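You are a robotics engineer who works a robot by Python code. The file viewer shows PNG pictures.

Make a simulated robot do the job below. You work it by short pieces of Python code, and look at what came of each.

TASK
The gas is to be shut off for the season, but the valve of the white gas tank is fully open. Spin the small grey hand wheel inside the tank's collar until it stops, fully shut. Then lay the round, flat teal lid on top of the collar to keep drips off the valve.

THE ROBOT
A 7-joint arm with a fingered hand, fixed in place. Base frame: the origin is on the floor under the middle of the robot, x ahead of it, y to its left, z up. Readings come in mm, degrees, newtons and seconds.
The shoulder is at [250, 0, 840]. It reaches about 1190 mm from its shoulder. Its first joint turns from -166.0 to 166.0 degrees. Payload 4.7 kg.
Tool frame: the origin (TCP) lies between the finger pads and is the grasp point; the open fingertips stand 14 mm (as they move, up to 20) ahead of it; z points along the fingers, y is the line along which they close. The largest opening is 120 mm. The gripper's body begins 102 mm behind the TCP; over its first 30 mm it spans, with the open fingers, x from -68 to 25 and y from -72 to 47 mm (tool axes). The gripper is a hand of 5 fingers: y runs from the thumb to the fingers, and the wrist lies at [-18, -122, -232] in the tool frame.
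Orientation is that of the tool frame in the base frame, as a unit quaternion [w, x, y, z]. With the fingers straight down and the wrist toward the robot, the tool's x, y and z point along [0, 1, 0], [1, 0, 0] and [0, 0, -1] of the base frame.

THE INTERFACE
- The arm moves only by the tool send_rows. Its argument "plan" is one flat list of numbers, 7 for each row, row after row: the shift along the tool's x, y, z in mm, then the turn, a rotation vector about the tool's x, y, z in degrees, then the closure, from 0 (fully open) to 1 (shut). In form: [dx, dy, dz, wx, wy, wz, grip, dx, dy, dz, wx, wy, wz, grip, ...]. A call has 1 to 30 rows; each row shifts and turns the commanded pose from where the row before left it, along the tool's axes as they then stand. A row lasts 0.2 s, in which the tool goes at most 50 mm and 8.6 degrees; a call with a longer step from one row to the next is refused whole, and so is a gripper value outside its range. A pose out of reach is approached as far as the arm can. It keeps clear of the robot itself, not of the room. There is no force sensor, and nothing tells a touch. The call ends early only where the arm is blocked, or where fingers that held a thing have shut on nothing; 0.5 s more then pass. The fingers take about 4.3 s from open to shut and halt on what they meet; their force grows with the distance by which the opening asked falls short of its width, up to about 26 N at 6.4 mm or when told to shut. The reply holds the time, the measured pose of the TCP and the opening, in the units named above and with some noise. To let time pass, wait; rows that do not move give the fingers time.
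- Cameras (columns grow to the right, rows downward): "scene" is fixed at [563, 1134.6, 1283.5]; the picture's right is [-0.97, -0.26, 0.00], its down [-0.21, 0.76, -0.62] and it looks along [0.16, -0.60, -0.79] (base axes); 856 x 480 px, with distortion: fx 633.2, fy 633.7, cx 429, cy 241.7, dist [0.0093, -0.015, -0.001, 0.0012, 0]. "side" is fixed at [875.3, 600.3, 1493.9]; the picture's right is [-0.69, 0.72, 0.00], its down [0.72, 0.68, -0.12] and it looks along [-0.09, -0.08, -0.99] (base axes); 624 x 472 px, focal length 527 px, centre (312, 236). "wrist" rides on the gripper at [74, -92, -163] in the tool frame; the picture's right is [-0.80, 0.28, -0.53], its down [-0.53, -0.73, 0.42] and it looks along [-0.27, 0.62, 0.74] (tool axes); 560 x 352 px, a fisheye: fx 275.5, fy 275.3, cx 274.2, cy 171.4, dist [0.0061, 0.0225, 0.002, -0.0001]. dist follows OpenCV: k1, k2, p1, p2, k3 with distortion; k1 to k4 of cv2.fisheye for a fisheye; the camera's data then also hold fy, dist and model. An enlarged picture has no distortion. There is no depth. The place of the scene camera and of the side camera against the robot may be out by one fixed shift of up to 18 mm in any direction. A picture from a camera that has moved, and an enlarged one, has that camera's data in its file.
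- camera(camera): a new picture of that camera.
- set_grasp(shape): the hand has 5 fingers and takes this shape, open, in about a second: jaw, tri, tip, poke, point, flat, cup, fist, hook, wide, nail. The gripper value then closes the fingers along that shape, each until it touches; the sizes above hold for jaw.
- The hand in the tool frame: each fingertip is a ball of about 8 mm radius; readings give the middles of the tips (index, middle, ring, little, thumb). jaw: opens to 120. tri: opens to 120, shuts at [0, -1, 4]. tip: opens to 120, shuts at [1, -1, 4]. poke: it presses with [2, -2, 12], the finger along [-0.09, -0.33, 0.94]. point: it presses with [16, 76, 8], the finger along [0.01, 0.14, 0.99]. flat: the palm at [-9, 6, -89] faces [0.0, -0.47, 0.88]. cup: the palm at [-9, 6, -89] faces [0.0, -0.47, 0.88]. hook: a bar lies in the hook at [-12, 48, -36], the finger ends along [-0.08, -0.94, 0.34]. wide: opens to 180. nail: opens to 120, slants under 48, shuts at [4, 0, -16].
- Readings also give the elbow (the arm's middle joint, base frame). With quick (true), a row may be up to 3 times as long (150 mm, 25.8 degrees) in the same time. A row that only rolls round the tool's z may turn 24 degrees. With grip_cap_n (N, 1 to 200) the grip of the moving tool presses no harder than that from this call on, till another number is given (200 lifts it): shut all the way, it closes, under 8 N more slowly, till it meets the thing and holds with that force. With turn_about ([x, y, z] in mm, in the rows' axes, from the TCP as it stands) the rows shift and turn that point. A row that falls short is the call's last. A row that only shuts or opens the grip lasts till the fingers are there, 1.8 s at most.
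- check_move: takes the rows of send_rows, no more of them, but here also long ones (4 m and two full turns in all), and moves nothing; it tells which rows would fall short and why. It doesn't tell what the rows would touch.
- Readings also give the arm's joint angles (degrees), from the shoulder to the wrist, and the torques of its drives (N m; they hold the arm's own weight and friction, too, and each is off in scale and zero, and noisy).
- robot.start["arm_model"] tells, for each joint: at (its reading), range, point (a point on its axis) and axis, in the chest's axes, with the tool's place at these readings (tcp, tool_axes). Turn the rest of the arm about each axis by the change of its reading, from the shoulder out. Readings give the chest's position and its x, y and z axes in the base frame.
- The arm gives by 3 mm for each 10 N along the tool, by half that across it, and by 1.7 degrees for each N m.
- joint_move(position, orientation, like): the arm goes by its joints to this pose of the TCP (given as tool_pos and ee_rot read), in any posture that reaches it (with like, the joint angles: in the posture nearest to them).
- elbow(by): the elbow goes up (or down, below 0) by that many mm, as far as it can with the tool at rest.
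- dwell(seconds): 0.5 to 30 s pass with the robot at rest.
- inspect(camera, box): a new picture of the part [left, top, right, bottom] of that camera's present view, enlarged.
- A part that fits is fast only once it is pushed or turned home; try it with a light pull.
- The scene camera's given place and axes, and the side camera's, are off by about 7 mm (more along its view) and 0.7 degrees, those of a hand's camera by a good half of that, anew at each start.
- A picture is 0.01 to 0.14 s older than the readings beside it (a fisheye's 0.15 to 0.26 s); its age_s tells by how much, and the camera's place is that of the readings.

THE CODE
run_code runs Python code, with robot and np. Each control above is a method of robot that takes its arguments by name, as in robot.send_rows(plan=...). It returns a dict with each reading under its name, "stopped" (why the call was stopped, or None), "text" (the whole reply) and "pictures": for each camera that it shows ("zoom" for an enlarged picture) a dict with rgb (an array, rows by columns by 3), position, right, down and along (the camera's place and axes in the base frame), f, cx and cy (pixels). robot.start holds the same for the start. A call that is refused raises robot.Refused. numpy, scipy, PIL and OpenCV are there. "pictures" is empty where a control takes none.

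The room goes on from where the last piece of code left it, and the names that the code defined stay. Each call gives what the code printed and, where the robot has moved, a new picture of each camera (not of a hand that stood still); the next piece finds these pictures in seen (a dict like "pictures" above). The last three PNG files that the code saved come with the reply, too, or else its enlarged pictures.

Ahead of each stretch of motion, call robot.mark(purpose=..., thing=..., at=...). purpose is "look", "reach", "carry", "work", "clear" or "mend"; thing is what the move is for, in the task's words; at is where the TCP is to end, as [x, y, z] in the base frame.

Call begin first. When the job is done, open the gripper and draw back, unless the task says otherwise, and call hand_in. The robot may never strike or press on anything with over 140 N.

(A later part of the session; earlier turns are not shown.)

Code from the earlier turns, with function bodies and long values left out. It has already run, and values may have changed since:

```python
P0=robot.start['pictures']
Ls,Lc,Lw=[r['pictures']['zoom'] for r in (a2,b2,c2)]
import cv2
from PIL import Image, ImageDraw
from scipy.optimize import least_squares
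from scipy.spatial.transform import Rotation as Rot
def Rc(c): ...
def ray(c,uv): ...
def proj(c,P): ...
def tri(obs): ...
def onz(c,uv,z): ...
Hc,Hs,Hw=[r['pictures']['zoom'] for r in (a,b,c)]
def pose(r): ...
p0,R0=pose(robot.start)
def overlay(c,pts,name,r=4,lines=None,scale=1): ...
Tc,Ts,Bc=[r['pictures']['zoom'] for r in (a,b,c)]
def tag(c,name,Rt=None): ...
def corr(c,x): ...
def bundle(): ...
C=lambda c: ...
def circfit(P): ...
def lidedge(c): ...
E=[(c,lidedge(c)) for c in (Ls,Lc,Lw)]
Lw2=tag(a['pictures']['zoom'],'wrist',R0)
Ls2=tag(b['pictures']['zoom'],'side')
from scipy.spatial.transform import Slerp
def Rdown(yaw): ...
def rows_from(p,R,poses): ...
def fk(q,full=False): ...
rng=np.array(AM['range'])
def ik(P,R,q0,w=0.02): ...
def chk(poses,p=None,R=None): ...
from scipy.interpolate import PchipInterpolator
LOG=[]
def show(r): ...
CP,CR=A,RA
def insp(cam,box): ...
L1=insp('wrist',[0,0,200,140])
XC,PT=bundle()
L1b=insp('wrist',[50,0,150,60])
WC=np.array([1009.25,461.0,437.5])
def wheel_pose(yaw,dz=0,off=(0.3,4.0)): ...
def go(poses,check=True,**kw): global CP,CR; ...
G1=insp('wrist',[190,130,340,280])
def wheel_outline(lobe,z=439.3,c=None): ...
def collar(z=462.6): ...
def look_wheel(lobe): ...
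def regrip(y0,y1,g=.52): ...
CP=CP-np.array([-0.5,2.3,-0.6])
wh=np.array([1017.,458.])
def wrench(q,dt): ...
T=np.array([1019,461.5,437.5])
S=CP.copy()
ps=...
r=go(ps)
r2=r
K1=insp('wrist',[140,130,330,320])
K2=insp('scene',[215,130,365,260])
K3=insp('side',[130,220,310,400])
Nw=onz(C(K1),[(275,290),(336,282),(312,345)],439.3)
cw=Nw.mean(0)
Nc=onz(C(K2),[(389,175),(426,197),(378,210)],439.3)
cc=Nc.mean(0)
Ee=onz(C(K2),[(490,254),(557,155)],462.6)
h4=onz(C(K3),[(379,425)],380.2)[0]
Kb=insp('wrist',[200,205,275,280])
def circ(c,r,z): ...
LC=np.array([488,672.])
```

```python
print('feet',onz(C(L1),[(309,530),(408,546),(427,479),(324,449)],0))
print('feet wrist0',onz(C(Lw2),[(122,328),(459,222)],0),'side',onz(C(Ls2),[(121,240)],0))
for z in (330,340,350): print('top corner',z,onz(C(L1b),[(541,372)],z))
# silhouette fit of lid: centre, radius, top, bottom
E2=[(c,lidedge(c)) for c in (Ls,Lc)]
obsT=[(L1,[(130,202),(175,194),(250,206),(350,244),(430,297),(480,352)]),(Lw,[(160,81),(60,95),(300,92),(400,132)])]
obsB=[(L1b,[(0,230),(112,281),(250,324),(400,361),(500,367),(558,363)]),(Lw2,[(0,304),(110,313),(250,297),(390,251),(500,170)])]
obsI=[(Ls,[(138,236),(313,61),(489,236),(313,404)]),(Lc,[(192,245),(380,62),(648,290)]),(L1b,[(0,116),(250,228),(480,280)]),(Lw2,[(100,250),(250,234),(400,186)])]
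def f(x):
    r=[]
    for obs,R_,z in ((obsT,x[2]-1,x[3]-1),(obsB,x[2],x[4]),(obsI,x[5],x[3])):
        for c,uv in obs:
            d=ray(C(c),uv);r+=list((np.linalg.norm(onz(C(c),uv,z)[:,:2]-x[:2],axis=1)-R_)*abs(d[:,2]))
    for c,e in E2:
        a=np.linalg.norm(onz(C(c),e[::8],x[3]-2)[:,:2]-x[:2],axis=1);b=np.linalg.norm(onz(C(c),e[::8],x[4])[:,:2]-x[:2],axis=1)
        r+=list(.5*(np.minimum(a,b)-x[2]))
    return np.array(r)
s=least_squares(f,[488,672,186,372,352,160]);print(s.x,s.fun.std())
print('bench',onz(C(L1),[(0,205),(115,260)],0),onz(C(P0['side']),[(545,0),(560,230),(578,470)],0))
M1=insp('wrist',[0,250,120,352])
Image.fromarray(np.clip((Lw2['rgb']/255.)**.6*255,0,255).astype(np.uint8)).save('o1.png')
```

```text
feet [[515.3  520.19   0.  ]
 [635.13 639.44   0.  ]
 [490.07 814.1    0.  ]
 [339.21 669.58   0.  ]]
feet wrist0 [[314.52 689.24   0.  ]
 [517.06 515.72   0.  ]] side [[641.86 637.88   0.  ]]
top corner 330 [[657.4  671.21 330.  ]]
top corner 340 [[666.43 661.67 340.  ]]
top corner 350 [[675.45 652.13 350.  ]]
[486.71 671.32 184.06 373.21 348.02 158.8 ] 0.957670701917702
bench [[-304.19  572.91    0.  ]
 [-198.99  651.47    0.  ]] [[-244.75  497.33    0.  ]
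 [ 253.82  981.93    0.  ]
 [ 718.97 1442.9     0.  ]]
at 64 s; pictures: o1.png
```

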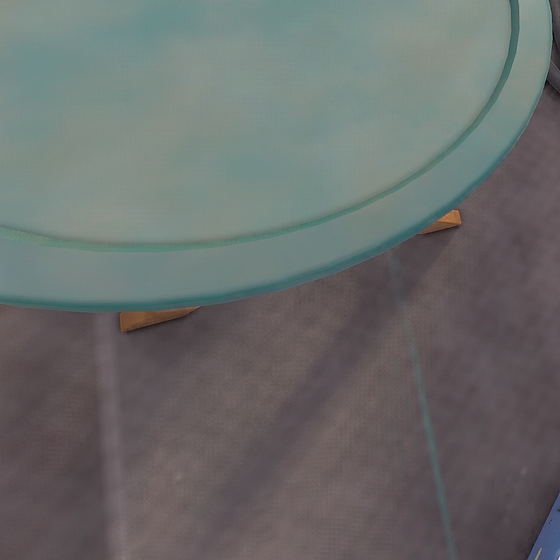

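```python
import os
print(sorted(os.listdir('.')))
F1=insp('scene',[215,70,335,180]);F2=insp('wrist',[225,90,435,320])
p2,R2=pose(r2)
def tool(P,p,R): return (np.array(P)-p)@R
print('open thumb IP',[ (tool(t[0],p0,R0),t[1]) for t in [tri([(C(Hc),(452,397)),(C(Hw),(116,384))])]])
print('open idx DIP',[ (tool(t[0],p0,R0),t[1]) for t in [tri([(C(Hc),(137,370)),(C(Hw),(188,114))])]])
print('open idx PIP',[ (tool(t[0],p0,R0),t[1]) for t in [tri([(C(Hc),(179,323)),(C(Hw),(217,96))])]])
print('69 thumb IP',[ (tool(t[0],p2,R2),t[1]) for t in [tri([(C(K2),(414,121)),(C(K1),(345,407))])]])
print('69 idx DIP',[ (tool(t[0],p2,R2),t[1]) for t in [tri([(C(K2),(243,46)),(C(K1),(418,67))])]])
```

```text
['.link', '.mark', '.new', '.shown', 'now.json', 'o1.png', 'o2.png', 'o3.png', 'pics', 'printed.txt', 'wheel.png', 'wheel0.png']
open thumb IP [(array([ 11.8, -63.3, -22.8]), array([0., 0.]))]
open idx DIP [(array([ 18.4,  60.1, -15.5]), array([0.3, 0.3]))]
open idx PIP [(array([ 19.4,  49.8, -43.2]), array([0.2, 0.2]))]
69 thumb IP [(array([  7.64, -52.31, -18.89]), array([0.9, 0.9]))]
69 idx DIP [(array([10.89, 69.44,  6.71]), array([0.8, 0.8]))]
at 64 s; pictures: 109_zoom.png, 110_zoom.png
```

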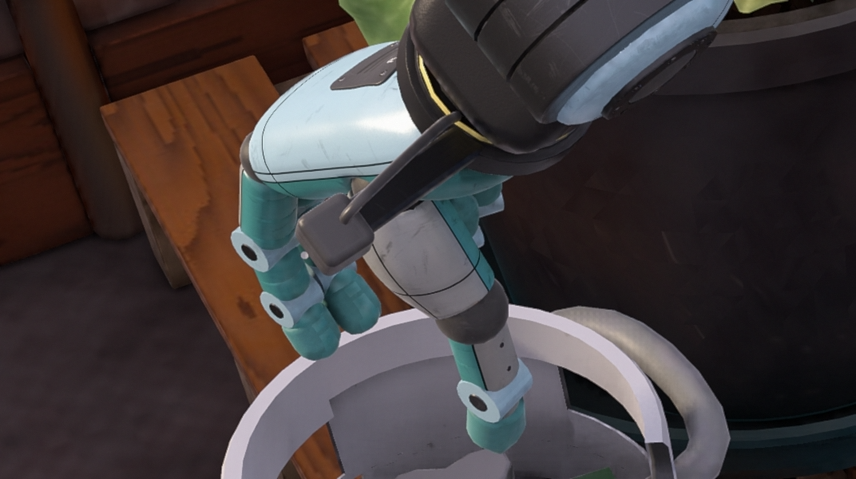

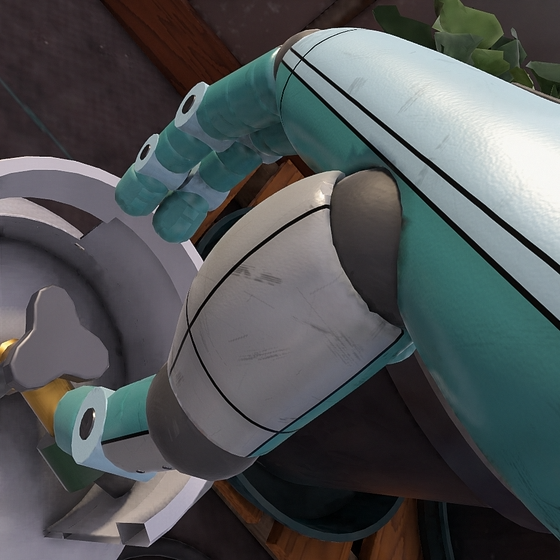

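```python
def onx(c,uv,x,p,R):
    c=C(c);o=tool(c['position'],p,R);d=ray(c,uv)@R;return o+d*((x-o[0])/d[:,0])[:,None]
rg=LOG[2];pg,Rg=pose(rg);print(rg['gripper_width'])
print('120 idx DIP,PIP',onx(Hw,[(188,114),(217,96)],19,p0,R0),'thumb IP',onx(Hw,[(116,384)],11.8,p0,R0))
print('69 idx DIP,PIP',onx(F2,[(145,152),(188,104)],21,p2,R2),'thumb IP',onx(F2,[(88,421)],11.8,p2,R2))
print('35 idx DIP,PIP',onx(G1,[(307,143),(387,45)],22,pg,Rg),'thumb IP',onx(G1,[(258,485)],11.8,pg,Rg))
print('scene 120: idx MCP',onx(Hc,[(255,215)],8,p0,R0),'thumb MCP, base',onx(Hc,[(453,312),(460,200)],0,p0,R0))
print('scene 69: DIP PIP',onx(F1,[(276,311),(248,251)],21,p2,R2),'thumb IP',onx(F1,[(477,403)],11.8,p2,R2),'MCP',onx(F1,[(472,312)],0,p2,R2),'tips',onx(F1,[(496,428)],0,p2,R2),onx(F1,[(317,337)],9.4,p2,R2))
print('thumb MCP wrist 69',onx(F2,[(203,420)],0,p2,R2))
```

```text
35.0
120 idx DIP,PIP [[ 19.    58.8  -16.38]
 [ 19.    51.09 -42.03]] thumb IP [[ 11.8  -63.25 -22.93]]
69 idx DIP,PIP [[ 21.    41.57 -22.8 ]
 [ 21.    49.48 -46.4 ]] thumb IP [[ 11.8  -55.39 -30.83]]
35 idx DIP,PIP [[ 22.    31.59 -15.29]
 [ 22.    44.88 -39.21]] thumb IP [[ 11.8  -42.21 -25.14]]
scene 120: idx MCP [[  8.    33.45 -90.73]] thumb MCP, base [[   0.    -52.94  -54.64]
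 [   0.    -38.28 -105.16]]
scene 69: DIP PIP [[ 21.    47.96 -15.22]
 [ 21.    53.9  -42.75]] thumb IP [[ 11.8  -57.4  -25.11]] MCP [[ -0.   -51.13 -58.61]] tips [[  0.   -47.47   4.23]] [[ 9.4  44.66  5.47]]
thumb MCP wrist 69 [[  0.   -53.77 -62.54]]
at 64 s; pictures: none, as the robot has not moved
```

```python
print('base',onz(C(Bc),[(232,265),(603,333),(625,352),(272,88),(545,130),(320,113),(500,143)],182))
def Rup(az,tilt):
    a=np.radians(az);t=np.radians(tilt);u=np.array([np.cos(a),np.sin(a),0]);v=np.array([0,0,1.])
    y=u*np.sin(t)-v*np.cos(t);z=u*np.cos(t)+v*np.sin(t);return np.c_[np.cross(y,z),y,z]
LC=np.array([486.8,671.3]);CC=np.array([1018.6,452.0])
def rad(c,az,r,z): return np.array([c[0]+r*np.cos(np.radians(az)),c[1]+r*np.sin(np.radians(az)),z])
for name,P,R in [('pre',rad(LC,243,225,350),Rup(55,22)),('grasp',rad(LC,234,152,361),Rup(47,22)),('lift',rad(LC,234,152,420),Rup(47,22)),('mid',np.array([620,480,520]),Rup(25,22)),('above',rad(CC,187,152,520),Rup(0,22)),('place',rad(CC,187,152,465),Rup(0,22)),('back',rad(CC,187,260,465),Rup(0,22))]:
    q,e=ik(P,R,np.array([-80,60,50,70,-130,70,10.]));_,_,pts,_=fk(q,True);print(name,P,q.round(0),round(e,1),'elbow',pts[3].round(0),'wrist',pts[5].round(0))
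print(np.degrees(Rot.from_matrix(CR.T@Rup(55,22)).magnitude()))
```

```text
base [[356.07 274.5  182.  ]
 [120.83 268.87 182.  ]
 [107.73 280.53 182.  ]
 [339.8  111.06 182.  ]
 [153.87 102.44 182.  ]
 [305.88 126.06 182.  ]
 [184.17 122.35 182.  ]]
pre [384.65 470.82 350.  ] [ -96.   60.   63.   79. -140.   92.   14.] 0.0 elbow [207. 389. 793.] wrist [220. 267. 377.]
grasp [397.46 548.33 361.  ] [ -97.   59.   56.   75. -132.   82.    8.] 0.0 elbow [202. 409. 820.] wrist [206. 369. 388.]
lift [397.46 548.33 420.  ] [ -97.   51.   57.   83. -132.   82.    8.] 0.0 elbow [202. 406. 880.] wrist [206. 369. 447.]
mid [620 480 520] [ -72.   39.   53.   92. -134.   78.    3.] 0.0 elbow [372. 375. 981.] wrist [376. 386. 547.]
above [867.73 433.48 520.  ] [ -52.   49.   42.   75. -124.   66.  -12.] 0.0 elbow [514. 334. 955.] wrist [606. 451. 547.]
place [867.73 433.48 465.  ] [ -52.   56.   42.   69. -125.   67.  -11.] 0.0 elbow [521. 343. 904.] wrist [606. 451. 492.]
back [760.54 420.31 465.  ] [ -60.   51.   47.   77. -118.   73.   -4.] 0.0 elbow [460. 369. 919.] wrist [499. 438. 492.]
138.32847005409806
at 64 s; pictures: none, as the robot has not moved
```

```python
from scipy.interpolate import CubicSpline
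def smooth(n,ramp=3):
    v=np.minimum(np.minimum((np.arange(n)+.6)/ramp,(n-np.arange(n)-.4)/ramp),1);return np.cumsum(v)/v.sum()
def spline(pts,s):
    pts=np.array(pts,float);d=np.r_[0,np.cumsum(np.linalg.norm(np.diff(pts,axis=0),axis=1))];return PchipInterpolator(d/d[-1],pts)(s)
HS=np.array([[7,55,5,9],[-13,55,5,9],[-33,56,0,9],[-51,55,-20,9],[7,68,5,9],[-33,68,0,9],[7,55,-42,13],[-33,58,-42,13],[-55,55,-55,13],[0,-56,3,9],[0,-69,3,9],[0,-60,-25,12],[0,-52,-58,15],[5,30,-92,18],[-55,25,-100,18],[0,-38,-105,25],[74,-92,-163,25],[-18,-122,-232,55],[-18,-70,-165,45]],float)
def clear(P,R):
    X=P+HS[:,:3]@R.T;rr=HS[:,3]
    def cyl(c,r_,z0,z1):
        a=np.linalg.norm(X[:,:2]-c,axis=1)-r_;b=np.maximum(z0-X[:,2],X[:,2]-z1)
        return (np.where((a>0)&(b>0),np.hypot(a,b),np.maximum(a,b))-rr).min()
    def box(lo,hi):
        d=np.maximum(np.maximum(np.array(lo)-X,X-np.array(hi)),0);return (np.linalg.norm(d,axis=1)-rr).min()
    return np.array([cyl(CC,89,0,463),cyl(CC,200,0,410),cyl(LC,185,348,374),box([-400,-285,0],[125,285,900]),box([140,-130,0],[350,130,700]),box([0,-285,0],[360,285,190])]).round(0)
CP=CP+[-1.2,1.7,.5]
PRE=rad(LC,244,232,345);RP=Rup(53,22)
N=24;s=smooth(N)
Pp=spline([CP,[940,452,540],[780,425,520],[600,402,430],[480,410,372],PRE],s)
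sr=np.r_[smooth(21),1,1,1]
Rr=Slerp([0,1],Rot.from_matrix([CR,RP]))(np.clip(sr,0,1)).as_matrix()
ps=[(P,R,float(.3*max(0,min(1,(i-8)/12)))) for i,(P,R) in enumerate(zip(Pp,Rr))]
pl=np.array(rows_from(CP,CR,ps)).reshape(-1,7);print(np.linalg.norm(pl[:,:3],axis=1).max(),np.linalg.norm(pl[:,3:6],axis=1).max())
q=np.array(r2['joint angles'])
for P,R,g in ps:
    q,e=ik(P,R,q);print(P.round(0),q.round(0),round(e,1),fk(q,True)[2][5].round(0),clear(P,R))
rest=[(rad(LC,234,152,365),Rup(47,22),.5),(rad(LC,234,152,420),Rup(47,22),.5),(np.array([620,480,520]),Rup(25,22),.5),(rad(CC,187,152,520),Rup(0,22),.5),(rad(CC,187,152,465),Rup(0,22),.5),(rad(CC,187,260,465),Rup(0,22),.5)]
print(chk(ps+rest,CP,CR))
```

```text
33.51901424405037 7.65148361982621
[1012.  462.  523.] [-37.  47.  48.  26. -43.  49.  89.] 0.0 [894. 492. 757.] [ 45.  98. 335. 742. 601. 697.]
[995. 460. 529.] [-37.  42.  51.  28. -41.  46.  91.] 0.0 [882. 479. 766.] [ 48. 101. 326. 727. 585. 689.]
[968. 456. 537.] [-37.  35.  56.  33. -38.  42.  95.] 0.0 [861. 458. 778.] [ 51. 104. 312. 702. 557. 674.]
[936. 451. 540.] [-36.  28.  62.  38. -33.  37.  98.] 0.0 [836. 432. 783.] [ 47. 100. 296. 672. 523. 655.]
[904. 446. 539.] [-36.  22.  66.  43. -29.  31. 101.] 0.0 [810. 405. 781.] [ 40.  90. 279. 640. 486. 634.]
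[872. 440. 535.] [-35.  16.  71.  48. -24.  25. 103.] 0.0 [781. 377. 774.] [ 38.  79. 263. 608. 447. 609.]
[839. 435. 531.] [-35.  11.  74.  53. -17.  18. 103.] 0.0 [751. 350. 764.] [ 50.  67. 248. 575. 407. 570.]
[807. 429. 525.] [-35.   6.  77.  59.  -4.  11.  96.] 0.0 [720. 324. 750.] [ 76.  55. 235. 541. 366. 532.]
[776. 424. 519.] [-34.  -4.  93.  52.  18.  11.  80.] 0.0 [688. 299. 733.] [106.  56. 224. 509. 325. 495.]
[747. 420. 510.] [-34.  -7.  95.  58.  72.   7.  33.] 0.1 [656. 276. 712.] [138.  55. 210. 476. 285. 456.]
[717. 415. 497.] [-34.  -7.  95.  65. 125.  13. -15.] 0.1 [623. 255. 684.] [170.  68. 184. 443. 246. 414.]
[689. 410. 481.] [-35.  -5.  95.  70. 143.  22. -27.] 0.0 [589. 236. 652.] [201.  91. 158. 410. 207. 373.]
[660. 406. 464.] [-36.  -2.  95.  73. 151.  33. -30.] 0.0 [554. 220. 617.] [231. 120. 134. 375. 168. 332.]
[631. 403. 447.] [-38.   3.  95.  75. 157.  44. -29.] 0.0 [518. 207. 581.] [262. 151. 113. 338. 130. 290.]
[602. 402. 431.] [-41.   9.  95.  76. 162.  55. -26.] 0.0 [480. 199. 546.] [292. 181.  94. 301.  93. 249.]
[573. 402. 416.] [-43.  16.  95.  75. 164.  65. -21.] 9.4 [451. 188. 511.] [322. 211.  76. 261.  58. 212.]
[543. 404. 401.] [-45.  24.  95.  72. 164.  74. -16.] 25.0 [427. 177. 476.] [353. 242.  60. 221.  29. 178.]
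[514. 406. 386.] [-47.  31.  95.  69. 164.  83. -11.] 43.3 [406. 167. 441.] [383. 272.  50. 181.  16. 151.]
[485. 409. 374.] [-49.  38.  95.  65. 164.  89.  -6.] 63.0 [388. 158. 412.] [412. 301.  46. 142.  22. 135.]
[457. 416. 364.] [-52.  83.  27. 112. 164. 115. -10.] 79.0 [371. 157. 393.] [440. 329.  45. 108.  32. 125.]
[429. 431. 355.] [-55.  83.  30. 108. 164. 115.  -8.] 97.5 [363. 163. 382.] [468. 357.  45.  77.  48. 118.]
[405. 447. 349.] [-58.  86.  25. 110. 164. 115.  -7.] 112.7 [358. 172. 376.] [492. 381.  45.  54.  65. 120.]
[390. 458. 346.] [-60.  89.  19. 113. 164. 115.  -7.] 122.2 [356. 180. 373.] [507. 396.  46.  39.  76. 119.]
[385. 463. 345.] [-60.  90.  17. 114. 164. 115.  -7.] 125.7 [355. 183. 372.] [513. 402.  47.  34.  80. 120.]
would fall short: row 16, 17, 18, 19, 20, 21, 22, 23, 24, 25, 26, 27, 28, 29, 30 (row 16: joint 3, 5 at its end (1 is at the shoulder); short by 13.0 mm and 3.0 degrees; another posture of the arm reaches the last pose)
at 64 s; pictures: scene, wrist, side
```

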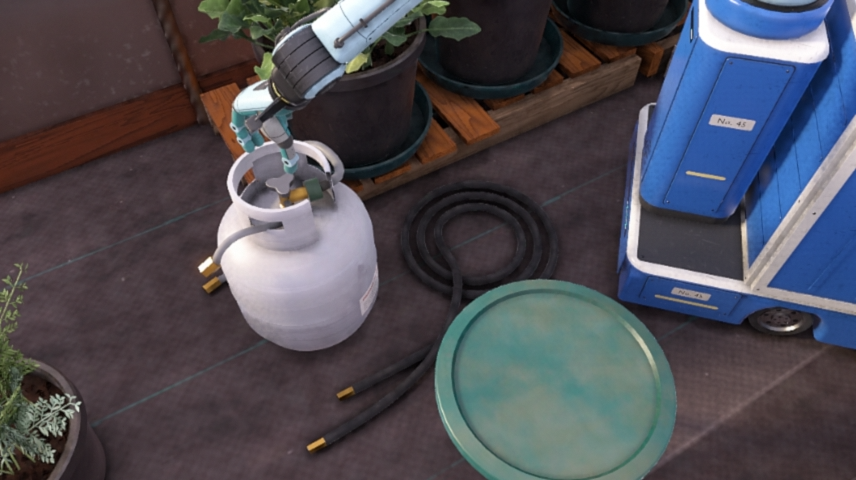

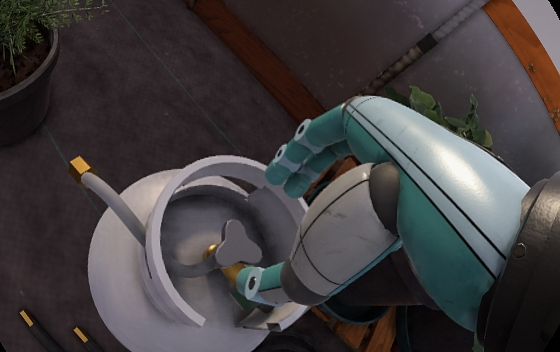

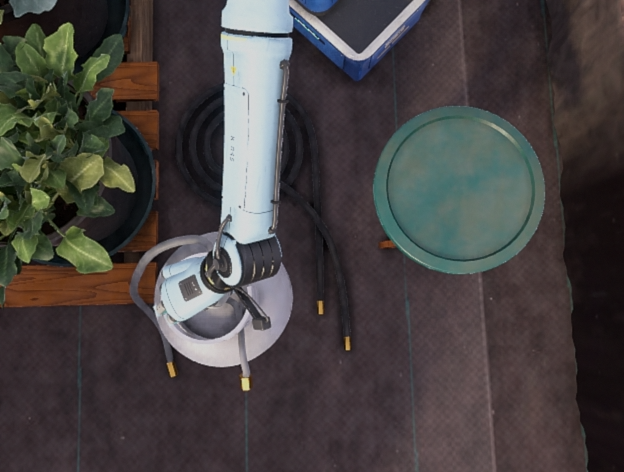

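```python
qa=np.array(r2['joint angles']);qb,e=ik(PRE,RP,np.array([-96,60,60,80,-140,90,14.]));print(qb,e)
ts=np.linspace(0,1,41)
FK=[fk(qa+(qb-qa)*t) for t in ts]
ang=np.r_[0,np.cumsum([np.degrees(Rot.from_matrix(FK[i][1].T@FK[i+1][1]).magnitude()) for i in range(40)])]
for i in range(0,41,4): print(FK[i][0].round(0),round(ang[i]),clear(*FK[i]))
Rj=Slerp(ang/ang[-1],Rot.from_matrix([CR]+[f[1] for f in FK[1:-1]]+[RP]))
N=25;s=smooth(N,2.5)
Pp=spline([CP,[940,458,545],[780,450,545],[600,440,490],[450,438,400],PRE],s)
Rr=Rj(np.clip(s,0,1)).as_matrix()
ps=[(P,R,float(.3*max(0,min(1,(i-8)/12)))) for i,(P,R) in enumerate(zip(Pp,Rr))]
pl=np.array(rows_from(CP,CR,ps)).reshape(-1,7);print(np.linalg.norm(pl[:,:3],axis=1).max(),np.linalg.norm(pl[:,3:6],axis=1).max())
q=qa
for P,R,g in ps:
    q,e=ik(P,R,q);print(P.round(0),q.round(0),round(e,1),fk(q,True)[2][5].round(0),clear(P,R))
print(chk(ps+rest[:1]+rest[2:],CP,CR))
```

```text
[ -97.8    61.7    61.47   79.61 -137.1    91.52   15.83] 0.0006484573649895161
[1018.  463.  523.] 0 [ 46.  99. 340. 747. 607. 702.]
[937. 464. 461.] 24 [-16.  37. 250. 687. 571. 596.]
[865. 455. 420.] 47 [-13.  -9. 140. 619. 530. 510.]
[803. 445. 395.] 71 [ 44. -41.  43. 546. 476. 446.]
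[750. 439. 383.] 95 [103.  -8.  -6. 467. 430. 369.]
[700. 441. 378.] 118 [165.  54. -31. 385. 371. 282.]
[651. 450. 375.] 141 [232. 121. -14. 301. 302. 213.]
[595. 462. 372.] 163 [296. 185. -27. 218. 241. 165.]
[532. 472. 366.] 185 [364. 253.   2. 138. 191. 142.]
[461. 475. 357.] 207 [437. 326.  26.  70. 149. 132.]
[385. 463. 345.] 228 [513. 402.  47.  34.  80. 120.]
31.268676083620807 10.020922526240959
[1011.  463.  524.] [-38.  48.  47.  25. -45.  50.  87.] 0.0 [893. 501. 756.] [ 47. 100. 334. 743. 605. 695.]
[993. 461. 532.] [-39.  46.  47.  27. -47.  52.  83.] 0.0 [876. 513. 762.] [ 55. 108. 323. 730. 598. 680.]
[963. 459. 542.] [-42.  44.  48.  30. -50.  55.  78.] 0.0 [848. 529. 768.] [ 65. 118. 306. 708. 587. 657.]
[934. 458. 545.] [-44.  42.  49.  33. -53.  57.  73.] 0.0 [816. 545. 764.] [ 67. 120. 289. 684. 573. 632.]
[904. 456. 545.] [-46.  40.  51.  36. -56.  59.  69.] 0.0 [781. 559. 754.] [ 65. 118. 272. 657. 556. 606.]
[873. 455. 545.] [-49.  38.  52.  39. -60.  61.  65.] 0.0 [743. 571. 742.] [ 63. 116. 251. 626. 537. 582.]
[842. 453. 545.] [-52.  37.  54.  42. -64.  63.  62.] 0.0 [702. 580. 728.] [ 64. 113. 220. 593. 515. 560.]
[812. 452. 545.] [-55.  35.  56.  45. -67.  65.  59.] 0.0 [659. 586. 712.] [ 77. 110. 196. 558. 488. 539.]
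[782. 450. 545.] [-58.  34.  58.  48. -71.  66.  55.] 0.0 [615. 587. 696.] [100. 106. 179. 521. 461. 521.]
[752. 448. 543.] [-61.  32.  59.  51. -75.  68.  52.] 0.0 [570. 584. 677.] [125. 101. 162. 482. 437. 491.]
[722. 446. 537.] [-65.  32.  61.  54. -79.  69.  50.] 0.0 [525. 577. 653.] [153.  99. 142. 441. 413. 448.]
[692. 445. 528.] [-68.  31.  63.  57. -83.  71.  48.] 0.0 [480. 565. 627.] [181. 107. 121. 398. 392. 405.]
[663. 443. 517.] [-71.  32.  65.  59. -86.  72.  45.] 0.0 [437. 549. 599.] [209. 122. 100. 354. 356. 363.]
[635. 441. 505.] [-75.  32.  67.  61. -90.  74.  43.] 0.0 [395. 529. 571.] [241. 144.  85. 310. 320. 324.]
[606. 440. 493.] [-78.  33.  69.  63. -94.  75.  41.] 0.0 [357. 505. 545.] [274. 169.  67. 265. 286. 290.]
[579. 440. 481.] [-81.  35.  70.  65. -97.  77.  39.] 0.0 [322. 479. 521.] [307. 197.  46. 222. 254. 262.]
[552. 439. 467.] [ -85.   36.   72.   66. -101.   78.   36.] 0.0 [290. 450. 496.] [337. 226.  24. 179. 224. 236.]
[525. 439. 451.] [ -88.   38.   73.   67. -105.   80.   34.] 0.0 [264. 418. 473.] [366. 255.  12. 138. 195. 215.]
[499. 438. 434.] [ -91.   41.   74.   68. -109.   81.   31.] 0.0 [242. 386. 450.] [394. 283.   1. 100. 170. 198.]
[474. 438. 417.] [ -94.   43.   75.   68. -113.   83.   28.] 0.0 [225. 353. 430.] [421. 310. -16.  66. 146. 184.]
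[449. 438. 400.] [ -96.   46.   76.   68. -118.   84.   25.] 0.0 [214. 321. 412.] [446. 335. -11.  41. 126. 170.]
[426. 442. 382.] [ -98.   48.   77.   68. -123.   86.   22.] 0.0 [209. 295. 397.] [470. 359.   5.  30. 110. 152.]
[404. 452. 362.] [ -98.   51.   77.   68. -130.   87.   17.] 0.0 [209. 276. 383.] [493. 382.  28.  29.  92. 134.]
[390. 460. 350.] [ -98.   53.   77.   67. -135.   87.   13.] 0.0 [212. 268. 374.] [507. 396.  42.  32.  83. 123.]
[385. 463. 345.] [ -98.   53.   77.   67. -137.   87.   12.] 0.0 [214. 265. 372.] [513. 402.  47.  34.  80. 120.]
every row is in reach
at 64 s; pictures: scene, wrist, side
```

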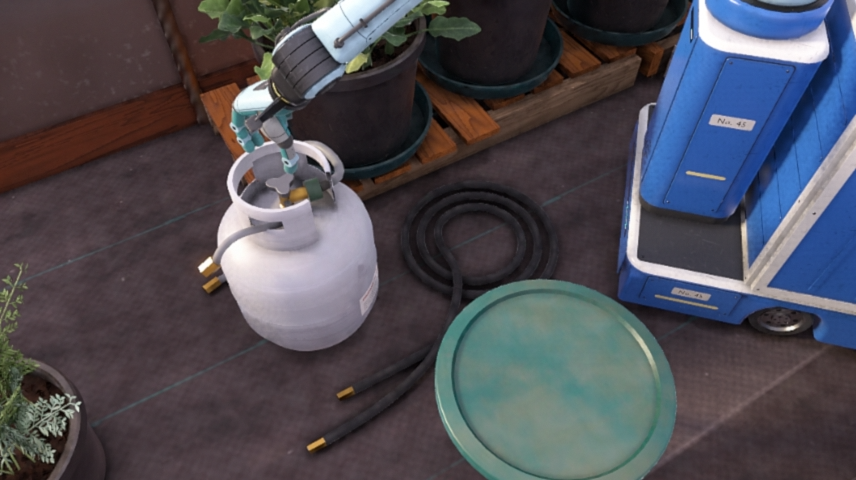

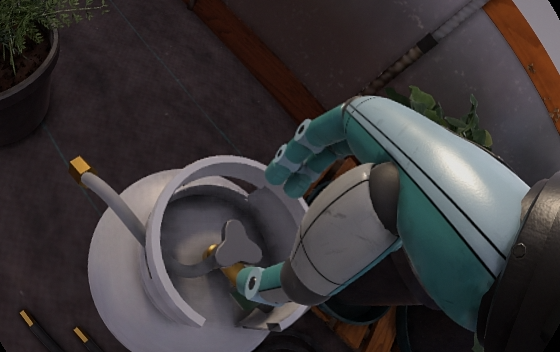

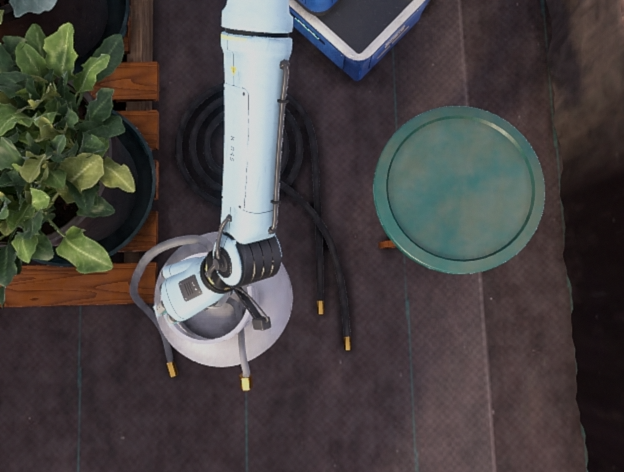

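```python
N=30;s=smooth(N,2.5)
Pp=spline([CP,[940,455,542],[780,438,545],[600,418,510],[470,410,440],[408,432,378],PRE],s)
Rr=Rj(np.clip(np.r_[smooth(29,2.2),1],0,1)).as_matrix()
ps=[(P,R,float(.3*max(0,min(1,(i-6)/14)))) for i,(P,R) in enumerate(zip(Pp,Rr))]
pl=np.array(rows_from(CP,CR,ps)).reshape(-1,7);m=(np.linalg.norm(pl[:,:3],axis=1).max(),np.linalg.norm(pl[:,3:6],axis=1).max());print(m)
cl=np.array([clear(P,R) for P,R,g in ps]);print(cl.min(0),cl[:,2])
assert m[1]<=8.6 and cl.min()>=30
robot.mark(purpose='reach',thing='round, flat teal lid',at=[float(v) for v in rad(LC,234,152,364)])
r=robot.set_grasp(shape='jaw');show(r)
r=go(ps);r3=r
```

```text
(np.float64(26.717168742877295), np.float64(8.447275278525627))
[ 46.  99.  11.  29.  70. 120.] [335. 324. 310. 296. 282. 270. 246. 221. 200. 184. 170. 156. 141. 127. 113. 106.  93.  78.  63.  52.  47.  32.  19.  11.  12.  17.  29.  38.  44.
  47.]
Traceback (most recent call last):
  File "code38", line 8, in <module>
    assert m[1]<=8.6 and cl.min()>=30
           ^^^^^^^^^^^^^^^^^^^^^^^^^^
AssertionError
at 64 s; pictures: none, as the robot has not moved
```

```python
for via in ([[600,410,520],[470,395,460],[402,425,390]],[[600,400,510],[470,385,445],[405,415,380]],[[600,415,530],[460,410,480],[398,432,405]]):
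    Pp=spline([CP,[940,455,542],[780,435,545]]+via+[PRE],s)
    ps=[(P,R,float(.3*max(0,min(1,(i-6)/14)))) for i,(P,R) in enumerate(zip(Pp,Rr))]
    cl=np.array([clear(P,R) for P,R,g in ps]);print(cl.min(0),cl[18:,2],cl[18:,3])
```

```text
[ 46.  99.  23.  15.  69. 120.] [74. 67. 61. 48. 39. 27. 23. 24. 32. 38. 44. 47.] [174. 135.  98.  65.  39.  22.  15.  16.  24.  32.  35.  34.]
[ 46.  99.  32.  18.  60. 120.] [68. 64. 54. 42. 38. 32. 32. 35. 42. 44. 46. 47.] [170. 131.  95.  63.  39.  25.  18.  18.  26.  33.  35.  34.]
[ 46.  99.  16.   5.  74. 120.] [83. 74. 66. 58. 47. 31. 16. 17. 24. 33. 43. 47.] [173. 134.  97.  64.  36.  15.   5.   8.  19.  30.  34.  34.]
at 64 s; pictures: none, as the robot has not moved
```

```python
HS=np.array([h for h in HS if not (abs(h[1]) in (68,69) and h[2]>-5)])
def clearf(P,R):
    X=P+HS[:,:3]@R.T;rr=HS[:,3]
    def cyl(c,r_,z0,z1):
        a=np.linalg.norm(X[:,:2]-c,axis=1)-r_;b=np.maximum(z0-X[:,2],X[:,2]-z1)
        return np.where((a>0)&(b>0),np.hypot(a,b),np.maximum(a,b))-rr
    def box(lo,hi):
        d=np.maximum(np.maximum(np.array(lo)-X,X-np.array(hi)),0);return np.linalg.norm(d,axis=1)-rr
    return np.array([cyl(CC,89,0,463),cyl(CC,200,0,410),cyl(LC,185,348,374),box([-400,-285,0],[125,285,900]),box([140,-130,0],[350,130,700]),box([0,-285,0],[360,285,190])])
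PRE=rad(LC,244,232,347);RP=Rup(57,22)
qb,e=ik(PRE,RP,qb);print(qb,e)
N=29;s=smooth(N,2.3);ds=np.diff(np.r_[0,s])
def mk(x):
    A_=x.reshape(4,7);Q=qa+np.outer(s,qb-qa)+sum(np.outer(np.sin((k+1)*np.pi*s),A_[k]) for k in range(4));return Q,[fk(q) for q in Q]
def f(x):
    Q,F=mk(x);r=[];p,R=fk(qa);qq=qa
    for q,(P,M),d in zip(Q,F,ds):
        w=1/np.sqrt(d*N)
        r+=[w*(P-p)/25,w*np.degrees(Rot.from_matrix(R.T@M).as_rotvec())/6,w*(q-qq)/8,np.maximum(0,44-clearf(P,M)).ravel()/3,np.maximum(0,abs(q-rng.mean(1))-(np.diff(rng)[:,0]/2-14))/3,[max(0,35-q[5])/3]];p,R,qq=P,M,q
    return np.concatenate(r)
so=least_squares(f,np.zeros(28),max_nfev=25);Q,F=mk(so.x)
d0=CP-fk(qa)[0]
ps=[(P+d0*(1-a),R,float(.3*max(0,min(1,(i-3)/12)))) for i,((P,R),a) in enumerate(zip(F,s))];ps[-1]=(PRE,RP,.3)
pl=np.array(rows_from(CP,CR,ps)).reshape(-1,7);print(np.linalg.norm(pl[:,:3],axis=1),np.linalg.norm(pl[:,3:6],axis=1))
for q,(P,R,g) in zip(Q,ps): print(P.round(0),q.round(0),clear(P,R))
print(chk(ps+rest[:1],CP,CR))
```

```text
[ -94.98   61.48   62.37   80.37 -143.42   94.38   14.67] 0.0015171312854563124
[ 6.37 16.61 23.52 23.84 24.67 25.55 26.05 25.9  25.17 24.34 24.12 24.97 26.55 27.99 28.43 27.54 25.75 24.29 24.48 26.48 29.23 31.63 33.26 34.28
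 35.05 35.78 36.43 25.64  9.67] [ 2.28  6.33  9.17  9.31  9.48  9.67  9.84  9.96 10.04 10.06 10.03  9.95  9.84  9.71  9.55  9.39  9.21  9.04  8.85  8.63  8.34  7.98  7.58  7.2
  6.92  6.8   6.79  4.75  1.79]
[1012.  464.  521.] [-38.  48.  47.  25. -46.  50.  88.] [ 44.  97. 344. 741. 604. 703.]
[995. 468. 520.] [-40.  47.  48.  27. -49.  51.  86.] [ 42.  95. 329. 726. 595. 687.]
[972. 473. 520.] [-42.  46.  49.  29. -54.  52.  84.] [ 43.  94. 308. 703. 582. 665.]
[949. 478. 521.] [-45.  45.  49.  32. -59.  54.  81.] [ 48.  93. 288. 680. 570. 645.]
[925. 485. 520.] [-47.  44.  50.  34. -64.  56.  78.] [ 47.  92. 263. 657. 559. 625.]
[901. 492. 518.] [-50.  44.  50.  36. -68.  58.  75.] [ 44.  91. 226. 633. 548. 606.]
[876. 498. 515.] [-53.  44.  50.  38. -71.  60.  71.] [ 43.  90. 192. 609. 537. 586.]
[851. 502. 511.] [-55.  45.  50.  40. -74.  62.  66.] [ 53.  84. 161. 584. 526. 567.]
[826. 503. 506.] [-58.  45.  51.  43. -77.  64.  62.] [ 70.  75. 137. 558. 512. 546.]
[803. 498. 500.] [-60.  45.  51.  46. -80.  66.  57.] [ 86.  65. 116. 531. 495. 506.]
[782. 489. 493.] [-62.  45.  51.  49. -83.  67.  53.] [102.  54.  97. 502. 475. 465.]
[763. 474. 486.] [-63.  45.  52.  53. -86.  68.  49.] [116.  46.  80. 470. 449. 423.]
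[746. 455. 478.] [-64.  45.  53.  56. -89.  70.  45.] [129.  43.  64. 437. 411. 381.]
[730. 434. 469.] [-65.  45.  54.  60. -93.  71.  42.] [143.  48.  51. 403. 367. 340.]
[716. 411. 459.] [-66.  45.  56.  63. -97.  73.  39.] [160.  58.  55. 367. 323. 302.]
[701. 391. 447.] [ -67.   46.   57.   66. -100.   75.   36.] [179.  71.  55. 331. 280. 267.]
[685. 375. 435.] [ -68.   48.   59.   68. -104.   78.   34.] [200.  89.  43. 295. 241. 236.]
[668. 364. 422.] [ -69.   51.   60.   70. -108.   81.   32.] [222. 111.  44. 259. 205. 210.]
[648. 360. 408.] [ -70.   54.   61.   70. -112.   84.   30.] [246. 135.  43. 226. 175. 188.]
[626. 361. 393.] [ -72.   57.   61.   71. -116.   88.   28.] [270. 159.  46. 194. 149. 155.]
[601. 367. 380.] [ -75.   60.   62.   71. -119.   91.   26.] [295. 184.  53. 166. 129. 127.]
[574. 377. 367.] [ -77.   63.   62.   71. -123.   94.   24.] [320. 209.  58. 142. 113. 105.]
[544. 389. 357.] [ -80.   65.   62.   71. -126.   96.   22.] [348. 237.  51. 121. 102.  92.]
[514. 404. 350.] [ -83.   66.   62.   72. -130.   98.   20.] [378. 267.  48. 104.  94.  88.]
[483. 420. 346.] [ -86.   66.   62.   73. -133.   98.   19.] [410. 299.  44.  88.  84.  90.]
[451. 436. 344.] [ -89.   65.   62.   75. -137.   97.   17.] [444. 333.  45.  74.  78.  99.]
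[418. 451. 345.] [ -92.   64.   62.   78. -140.   96.   16.] [480. 369.  44.  60.  73. 109.]
[394. 460. 346.] [ -94.   62.   62.   80. -143.   95.   15.] [506. 395.  44.  51.  70. 116.]
[385. 463. 347.] [ -95.   61.   62.   80. -143.   94.   15.] [517. 406.  45.  48.  69. 119.]
every row is in reach
at 64 s; pictures: scene, wrist, side
```

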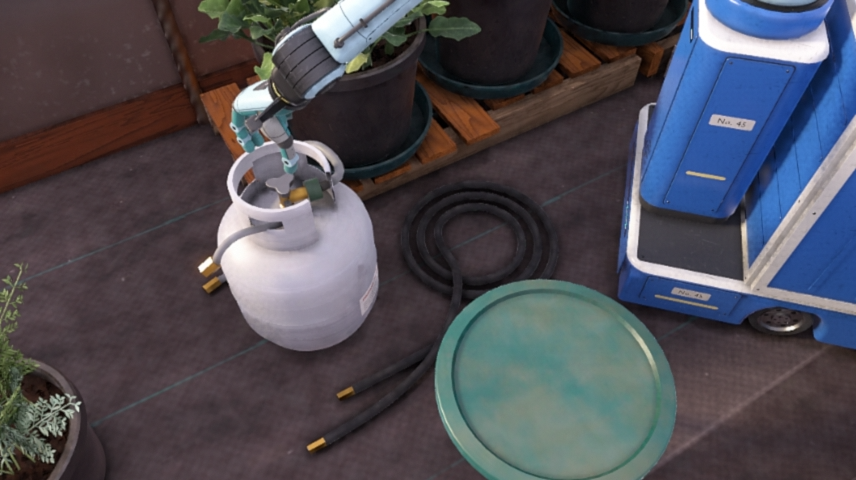

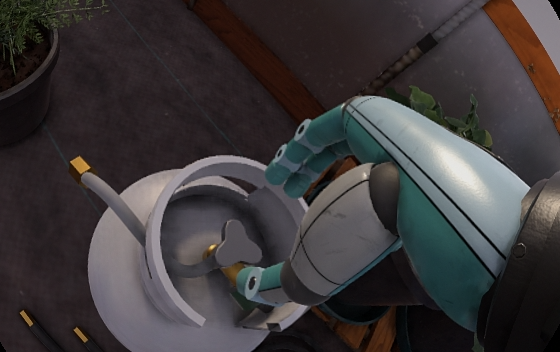

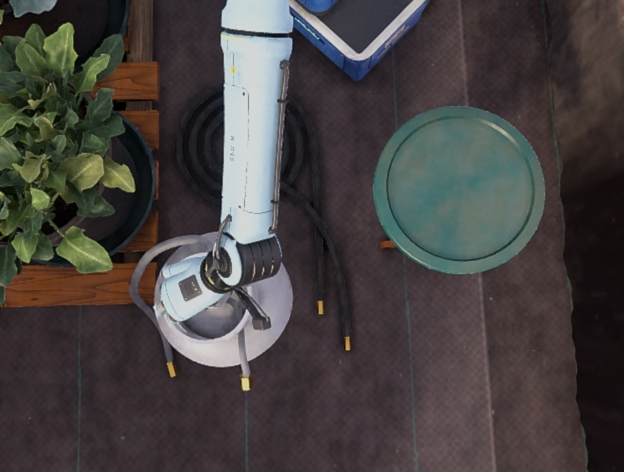

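```python
ang=np.r_[0,np.cumsum(np.linalg.norm(pl[:,3:6],axis=1))];print(ang[-1])
st=np.array([4.5]+[8.5]*26+[7,4.6,1.8]);an=np.clip(np.cumsum(st)/st.sum()*ang[-1],0,ang[-1])
PP=CubicSpline(ang,np.array([CP]+[p[0] for p in ps]))(an);RR=Slerp(ang,Rot.from_matrix([CR]+[p[1] for p in ps]))(an).as_matrix()
PP[:,2]+=10*np.sin(np.pi*np.clip(an/150,0,1))
ps2=[(P,R,float(.3*max(0,min(1,(i+1)/12)))) for i,(P,R) in enumerate(zip(PP,RR))]
pl2=np.array(rows_from(CP,CR,ps2)).reshape(-1,7);m=(np.linalg.norm(pl2[:,:3],axis=1).max(),np.linalg.norm(pl2[:,3:6],axis=1).max());print(m)
cl=np.array([clear(P,R) for P,R,g in ps2]);print(cl.min(0))
assert m[0]<=50 and m[1]<=8.6 and cl.min()>=35 and chk(ps2,CP,CR).startswith('every')
robot.mark(purpose='reach',thing='round, flat teal lid',at=[float(v) for v in rad(LC,234,152,364)])
r=robot.set_grasp(shape='jaw');show(r)
r=go(ps2);r3=r
```

```text
238.47449782558235
(np.float64(44.474587733058094), np.float64(8.484860743061756))
[44. 48. 42. 48. 69. 89.]
t 64.4 stopped None pos [1017.9  463.2  521.6] yaw -24.2 z [ 0. -0. -1.] w 115.0
 tips [[7.2, 67.9, 4.1], [-12.8, 68.0, 4.7], [-33.9, 56.8, 1.6], [-51.6, 54.8, -16.6], [0.1, -67.6, 3.7]]
 q [-37.5, 48.8, 46.7, 24.7, -44.3, 49.6, 88.3] tau [0.01, -46.15, -32.59, -15.63, -1.2, -0.12, 0.09]
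t 71.0 stopped None pos [386.3 462.1 346.5] yaw 56.4 z [0.51 0.78 0.37] w 85.7
 tips [[6.6, 49.4, 4.4], [-12.7, 51.3, 5.5], [-32.6, 51.1, 0.5], [-50.5, 54.0, -14.9], [0.7, -50.3, 3.1]]
 q [-95.0, 53.6, 76.2, 69.5, -143.4, 90.3, 11.6] tau [-0.12, -26.38, -10.76, 1.49, 0.25, 2.04, -0.05]
 err [ 1.2  -0.68 -0.5 ] [-0.18 -0.13 -0.1 ]
at 71 s; pictures: scene, wrist, side
```

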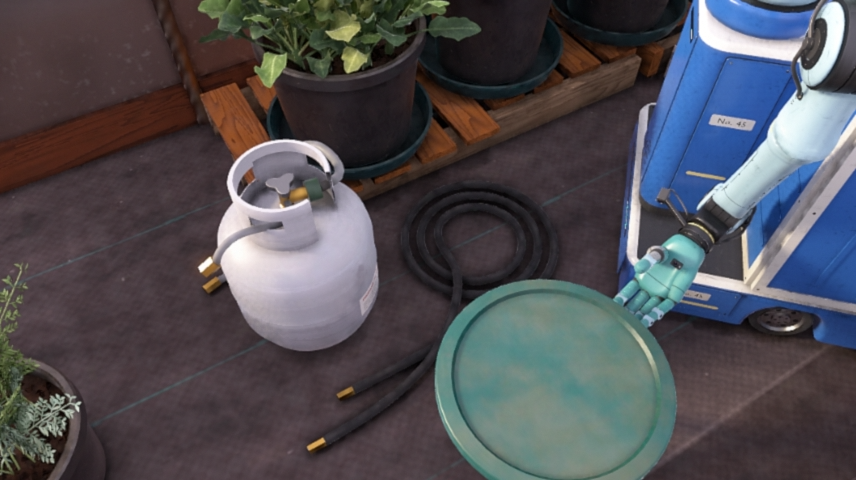

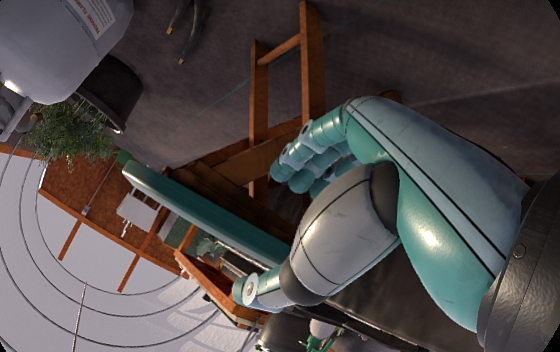

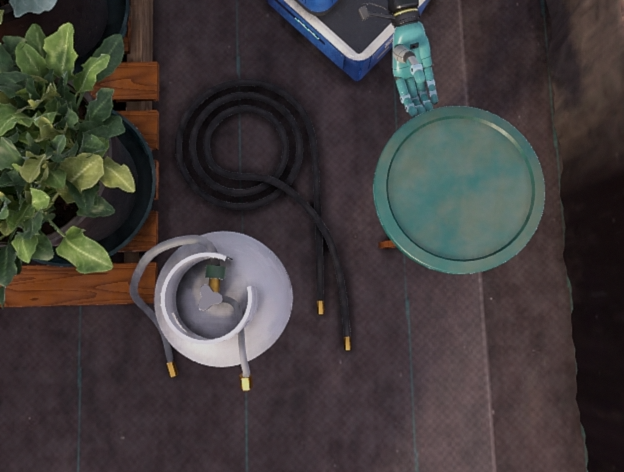

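```python
p3,R3=pose(r3)
def level(c,az,pitch=0,f=700,w=1100,h=600,gamma=.6):
    c=C(c);a=np.radians(az);p=np.radians(pitch)
    al=np.array([np.cos(a)*np.cos(p),np.sin(a)*np.cos(p),np.sin(p)]);ri=np.array([np.sin(a),-np.cos(a),0]);do=np.cross(al,ri)
    n=dict(position=c['position'],right=ri,down=do,along=al,f=f,cx=w/2,cy=h/2)
    U,V=np.meshgrid(np.arange(w),np.arange(h));D=al+((U.ravel()-w/2)/f)[:,None]*ri+((V.ravel()-h/2)/f)[:,None]*do
    uv=proj(c,c['position']+D*100).reshape(h,w,2).astype(np.float32)
    n['rgb']=((cv2.remap(c['rgb'],uv[...,0],uv[...,1],cv2.INTER_CUBIC)/255.)**gamma*255).astype(np.uint8);return n
U1=insp('wrist',[110,90,330,310]);V1=level(U1,60,-5)
overlay(V1,None,'o1.png',lines=[circ(LC,184,373),circ(LC,184,348)])
overlay(V1,None,'o2.png')
U2=insp('side',[140,225,300,375]);overlay(C(U2),None,'o3.png',lines=[circ(CC,88,462.6),circ(CC,81,462.6),wheel_outline(8,c=CC)])
print(V1['position'])
```

```text
[342.51 265.2  375.34]
at 71 s; pictures: o1.png, o2.png, o3.png
```

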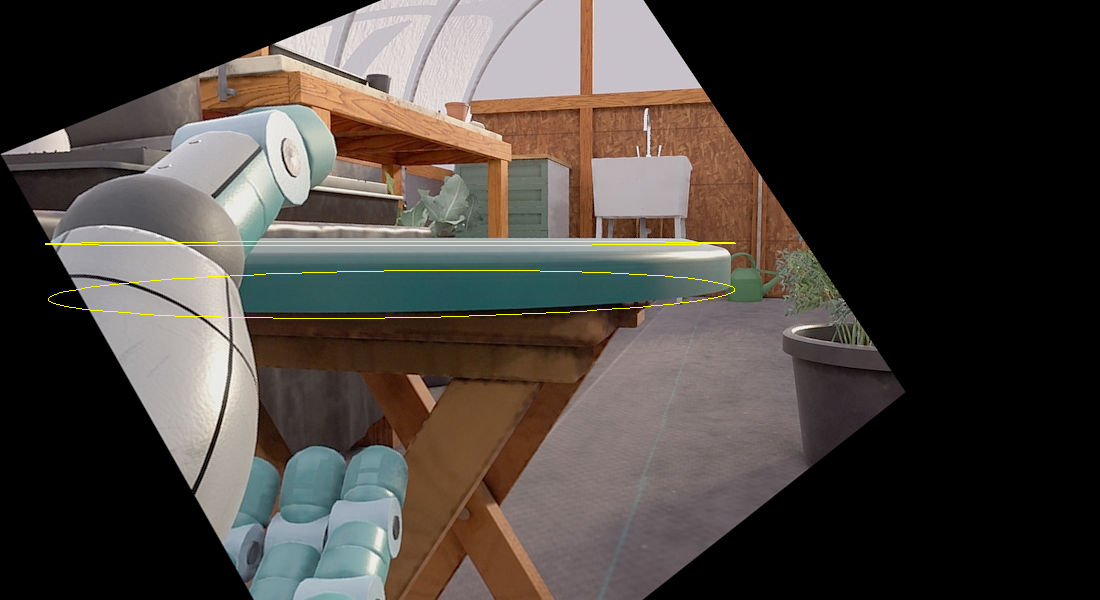

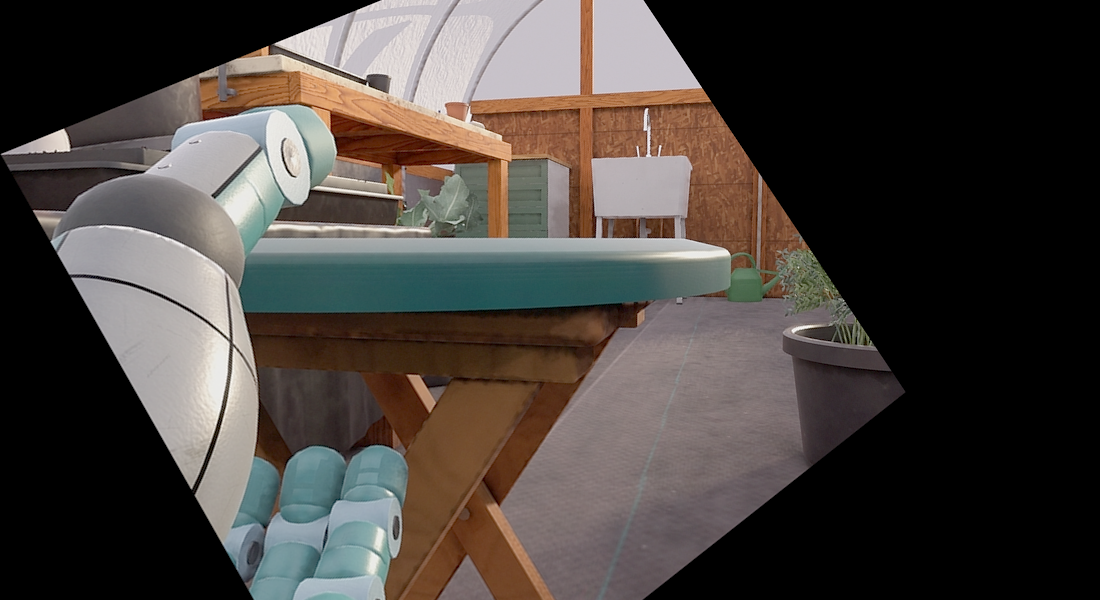

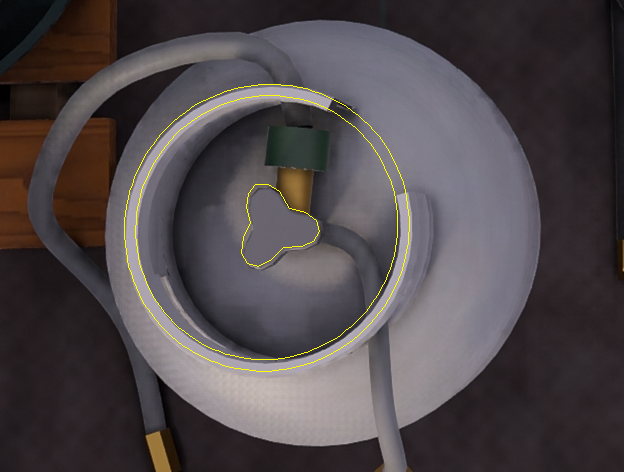

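```python
ab=lambda P:np.c_[(np.atleast_2d(P)[:,:2]-LC)@np.array([[.7071,.7071],[.7071,-.7071]]),np.atleast_2d(P)[:,2]]
t=tri([(V1,(640,326)),(C(L1b),(519,388))]);print(t,ab(t[0]))
for z in (t[0][2]-4,t[0][2],t[0][2]+4): print('bar',ab(onz(V1,[(580,382),(450,378),(260,366)],z)))
t2=tri([(V1,(463,515)),(C(L1b),(166,323))]);print('pivot',t2,ab(t2[0]))
for z in (328,332,336): print('seat',ab(onz(V1,[(605,345),(450,339),(260,334)],z)))
U3=insp('wrist',[150,140,260,240]);V2=level(U3,55,-7,f=1600,w=900,h=600,gamma=.5);overlay(V2,None,'o1.png')
U4=insp('side',[365,10,485,150]);tips3=p3+np.array(r3['fingertips'])@R3.T;overlay(C(U4),tips3,'o2.png',lines=[circ(LC,184,372)])
U5=insp('scene',[560,200,740,350]);overlay(C(U5),tips3,'o3.png',lines=[circ(LC,184,372)])
```

```text
(array([649. , 666.6, 312.8]), array([0.1, 0.1])) [[111.37 118.01 312.8 ]]
bar [[-74.71 115.35 308.8 ]
 [-81.66  53.07 308.8 ]
 [-77.94 -55.86 308.8 ]]
bar [[ -93.62  119.54  312.8 ]
 [-100.14   61.01  312.8 ]
 [ -96.65  -41.37  312.8 ]]
bar [[-112.52  123.74  316.8 ]
 [-118.63   68.95  316.8 ]
 [-115.36  -26.88  316.8 ]]
pivot (array([482.5, 593.2, 228.1]), array([4.4, 4.4])) [[-58.27  52.18 228.1 ]]
seat [[-83.26 128.62 328.  ]
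 [-83.72  54.21 328.  ]
 [-92.01 -44.28 328.  ]]
seat [[-109.11  133.4   332.  ]
 [-109.53   65.27  332.  ]
 [-117.12  -24.89  332.  ]]
seat [[-134.96  138.17  336.  ]
 [-135.35   76.34  336.  ]
 [-142.23   -5.51  336.  ]]
at 71 s; pictures: o1.png, o2.png, o3.png
```

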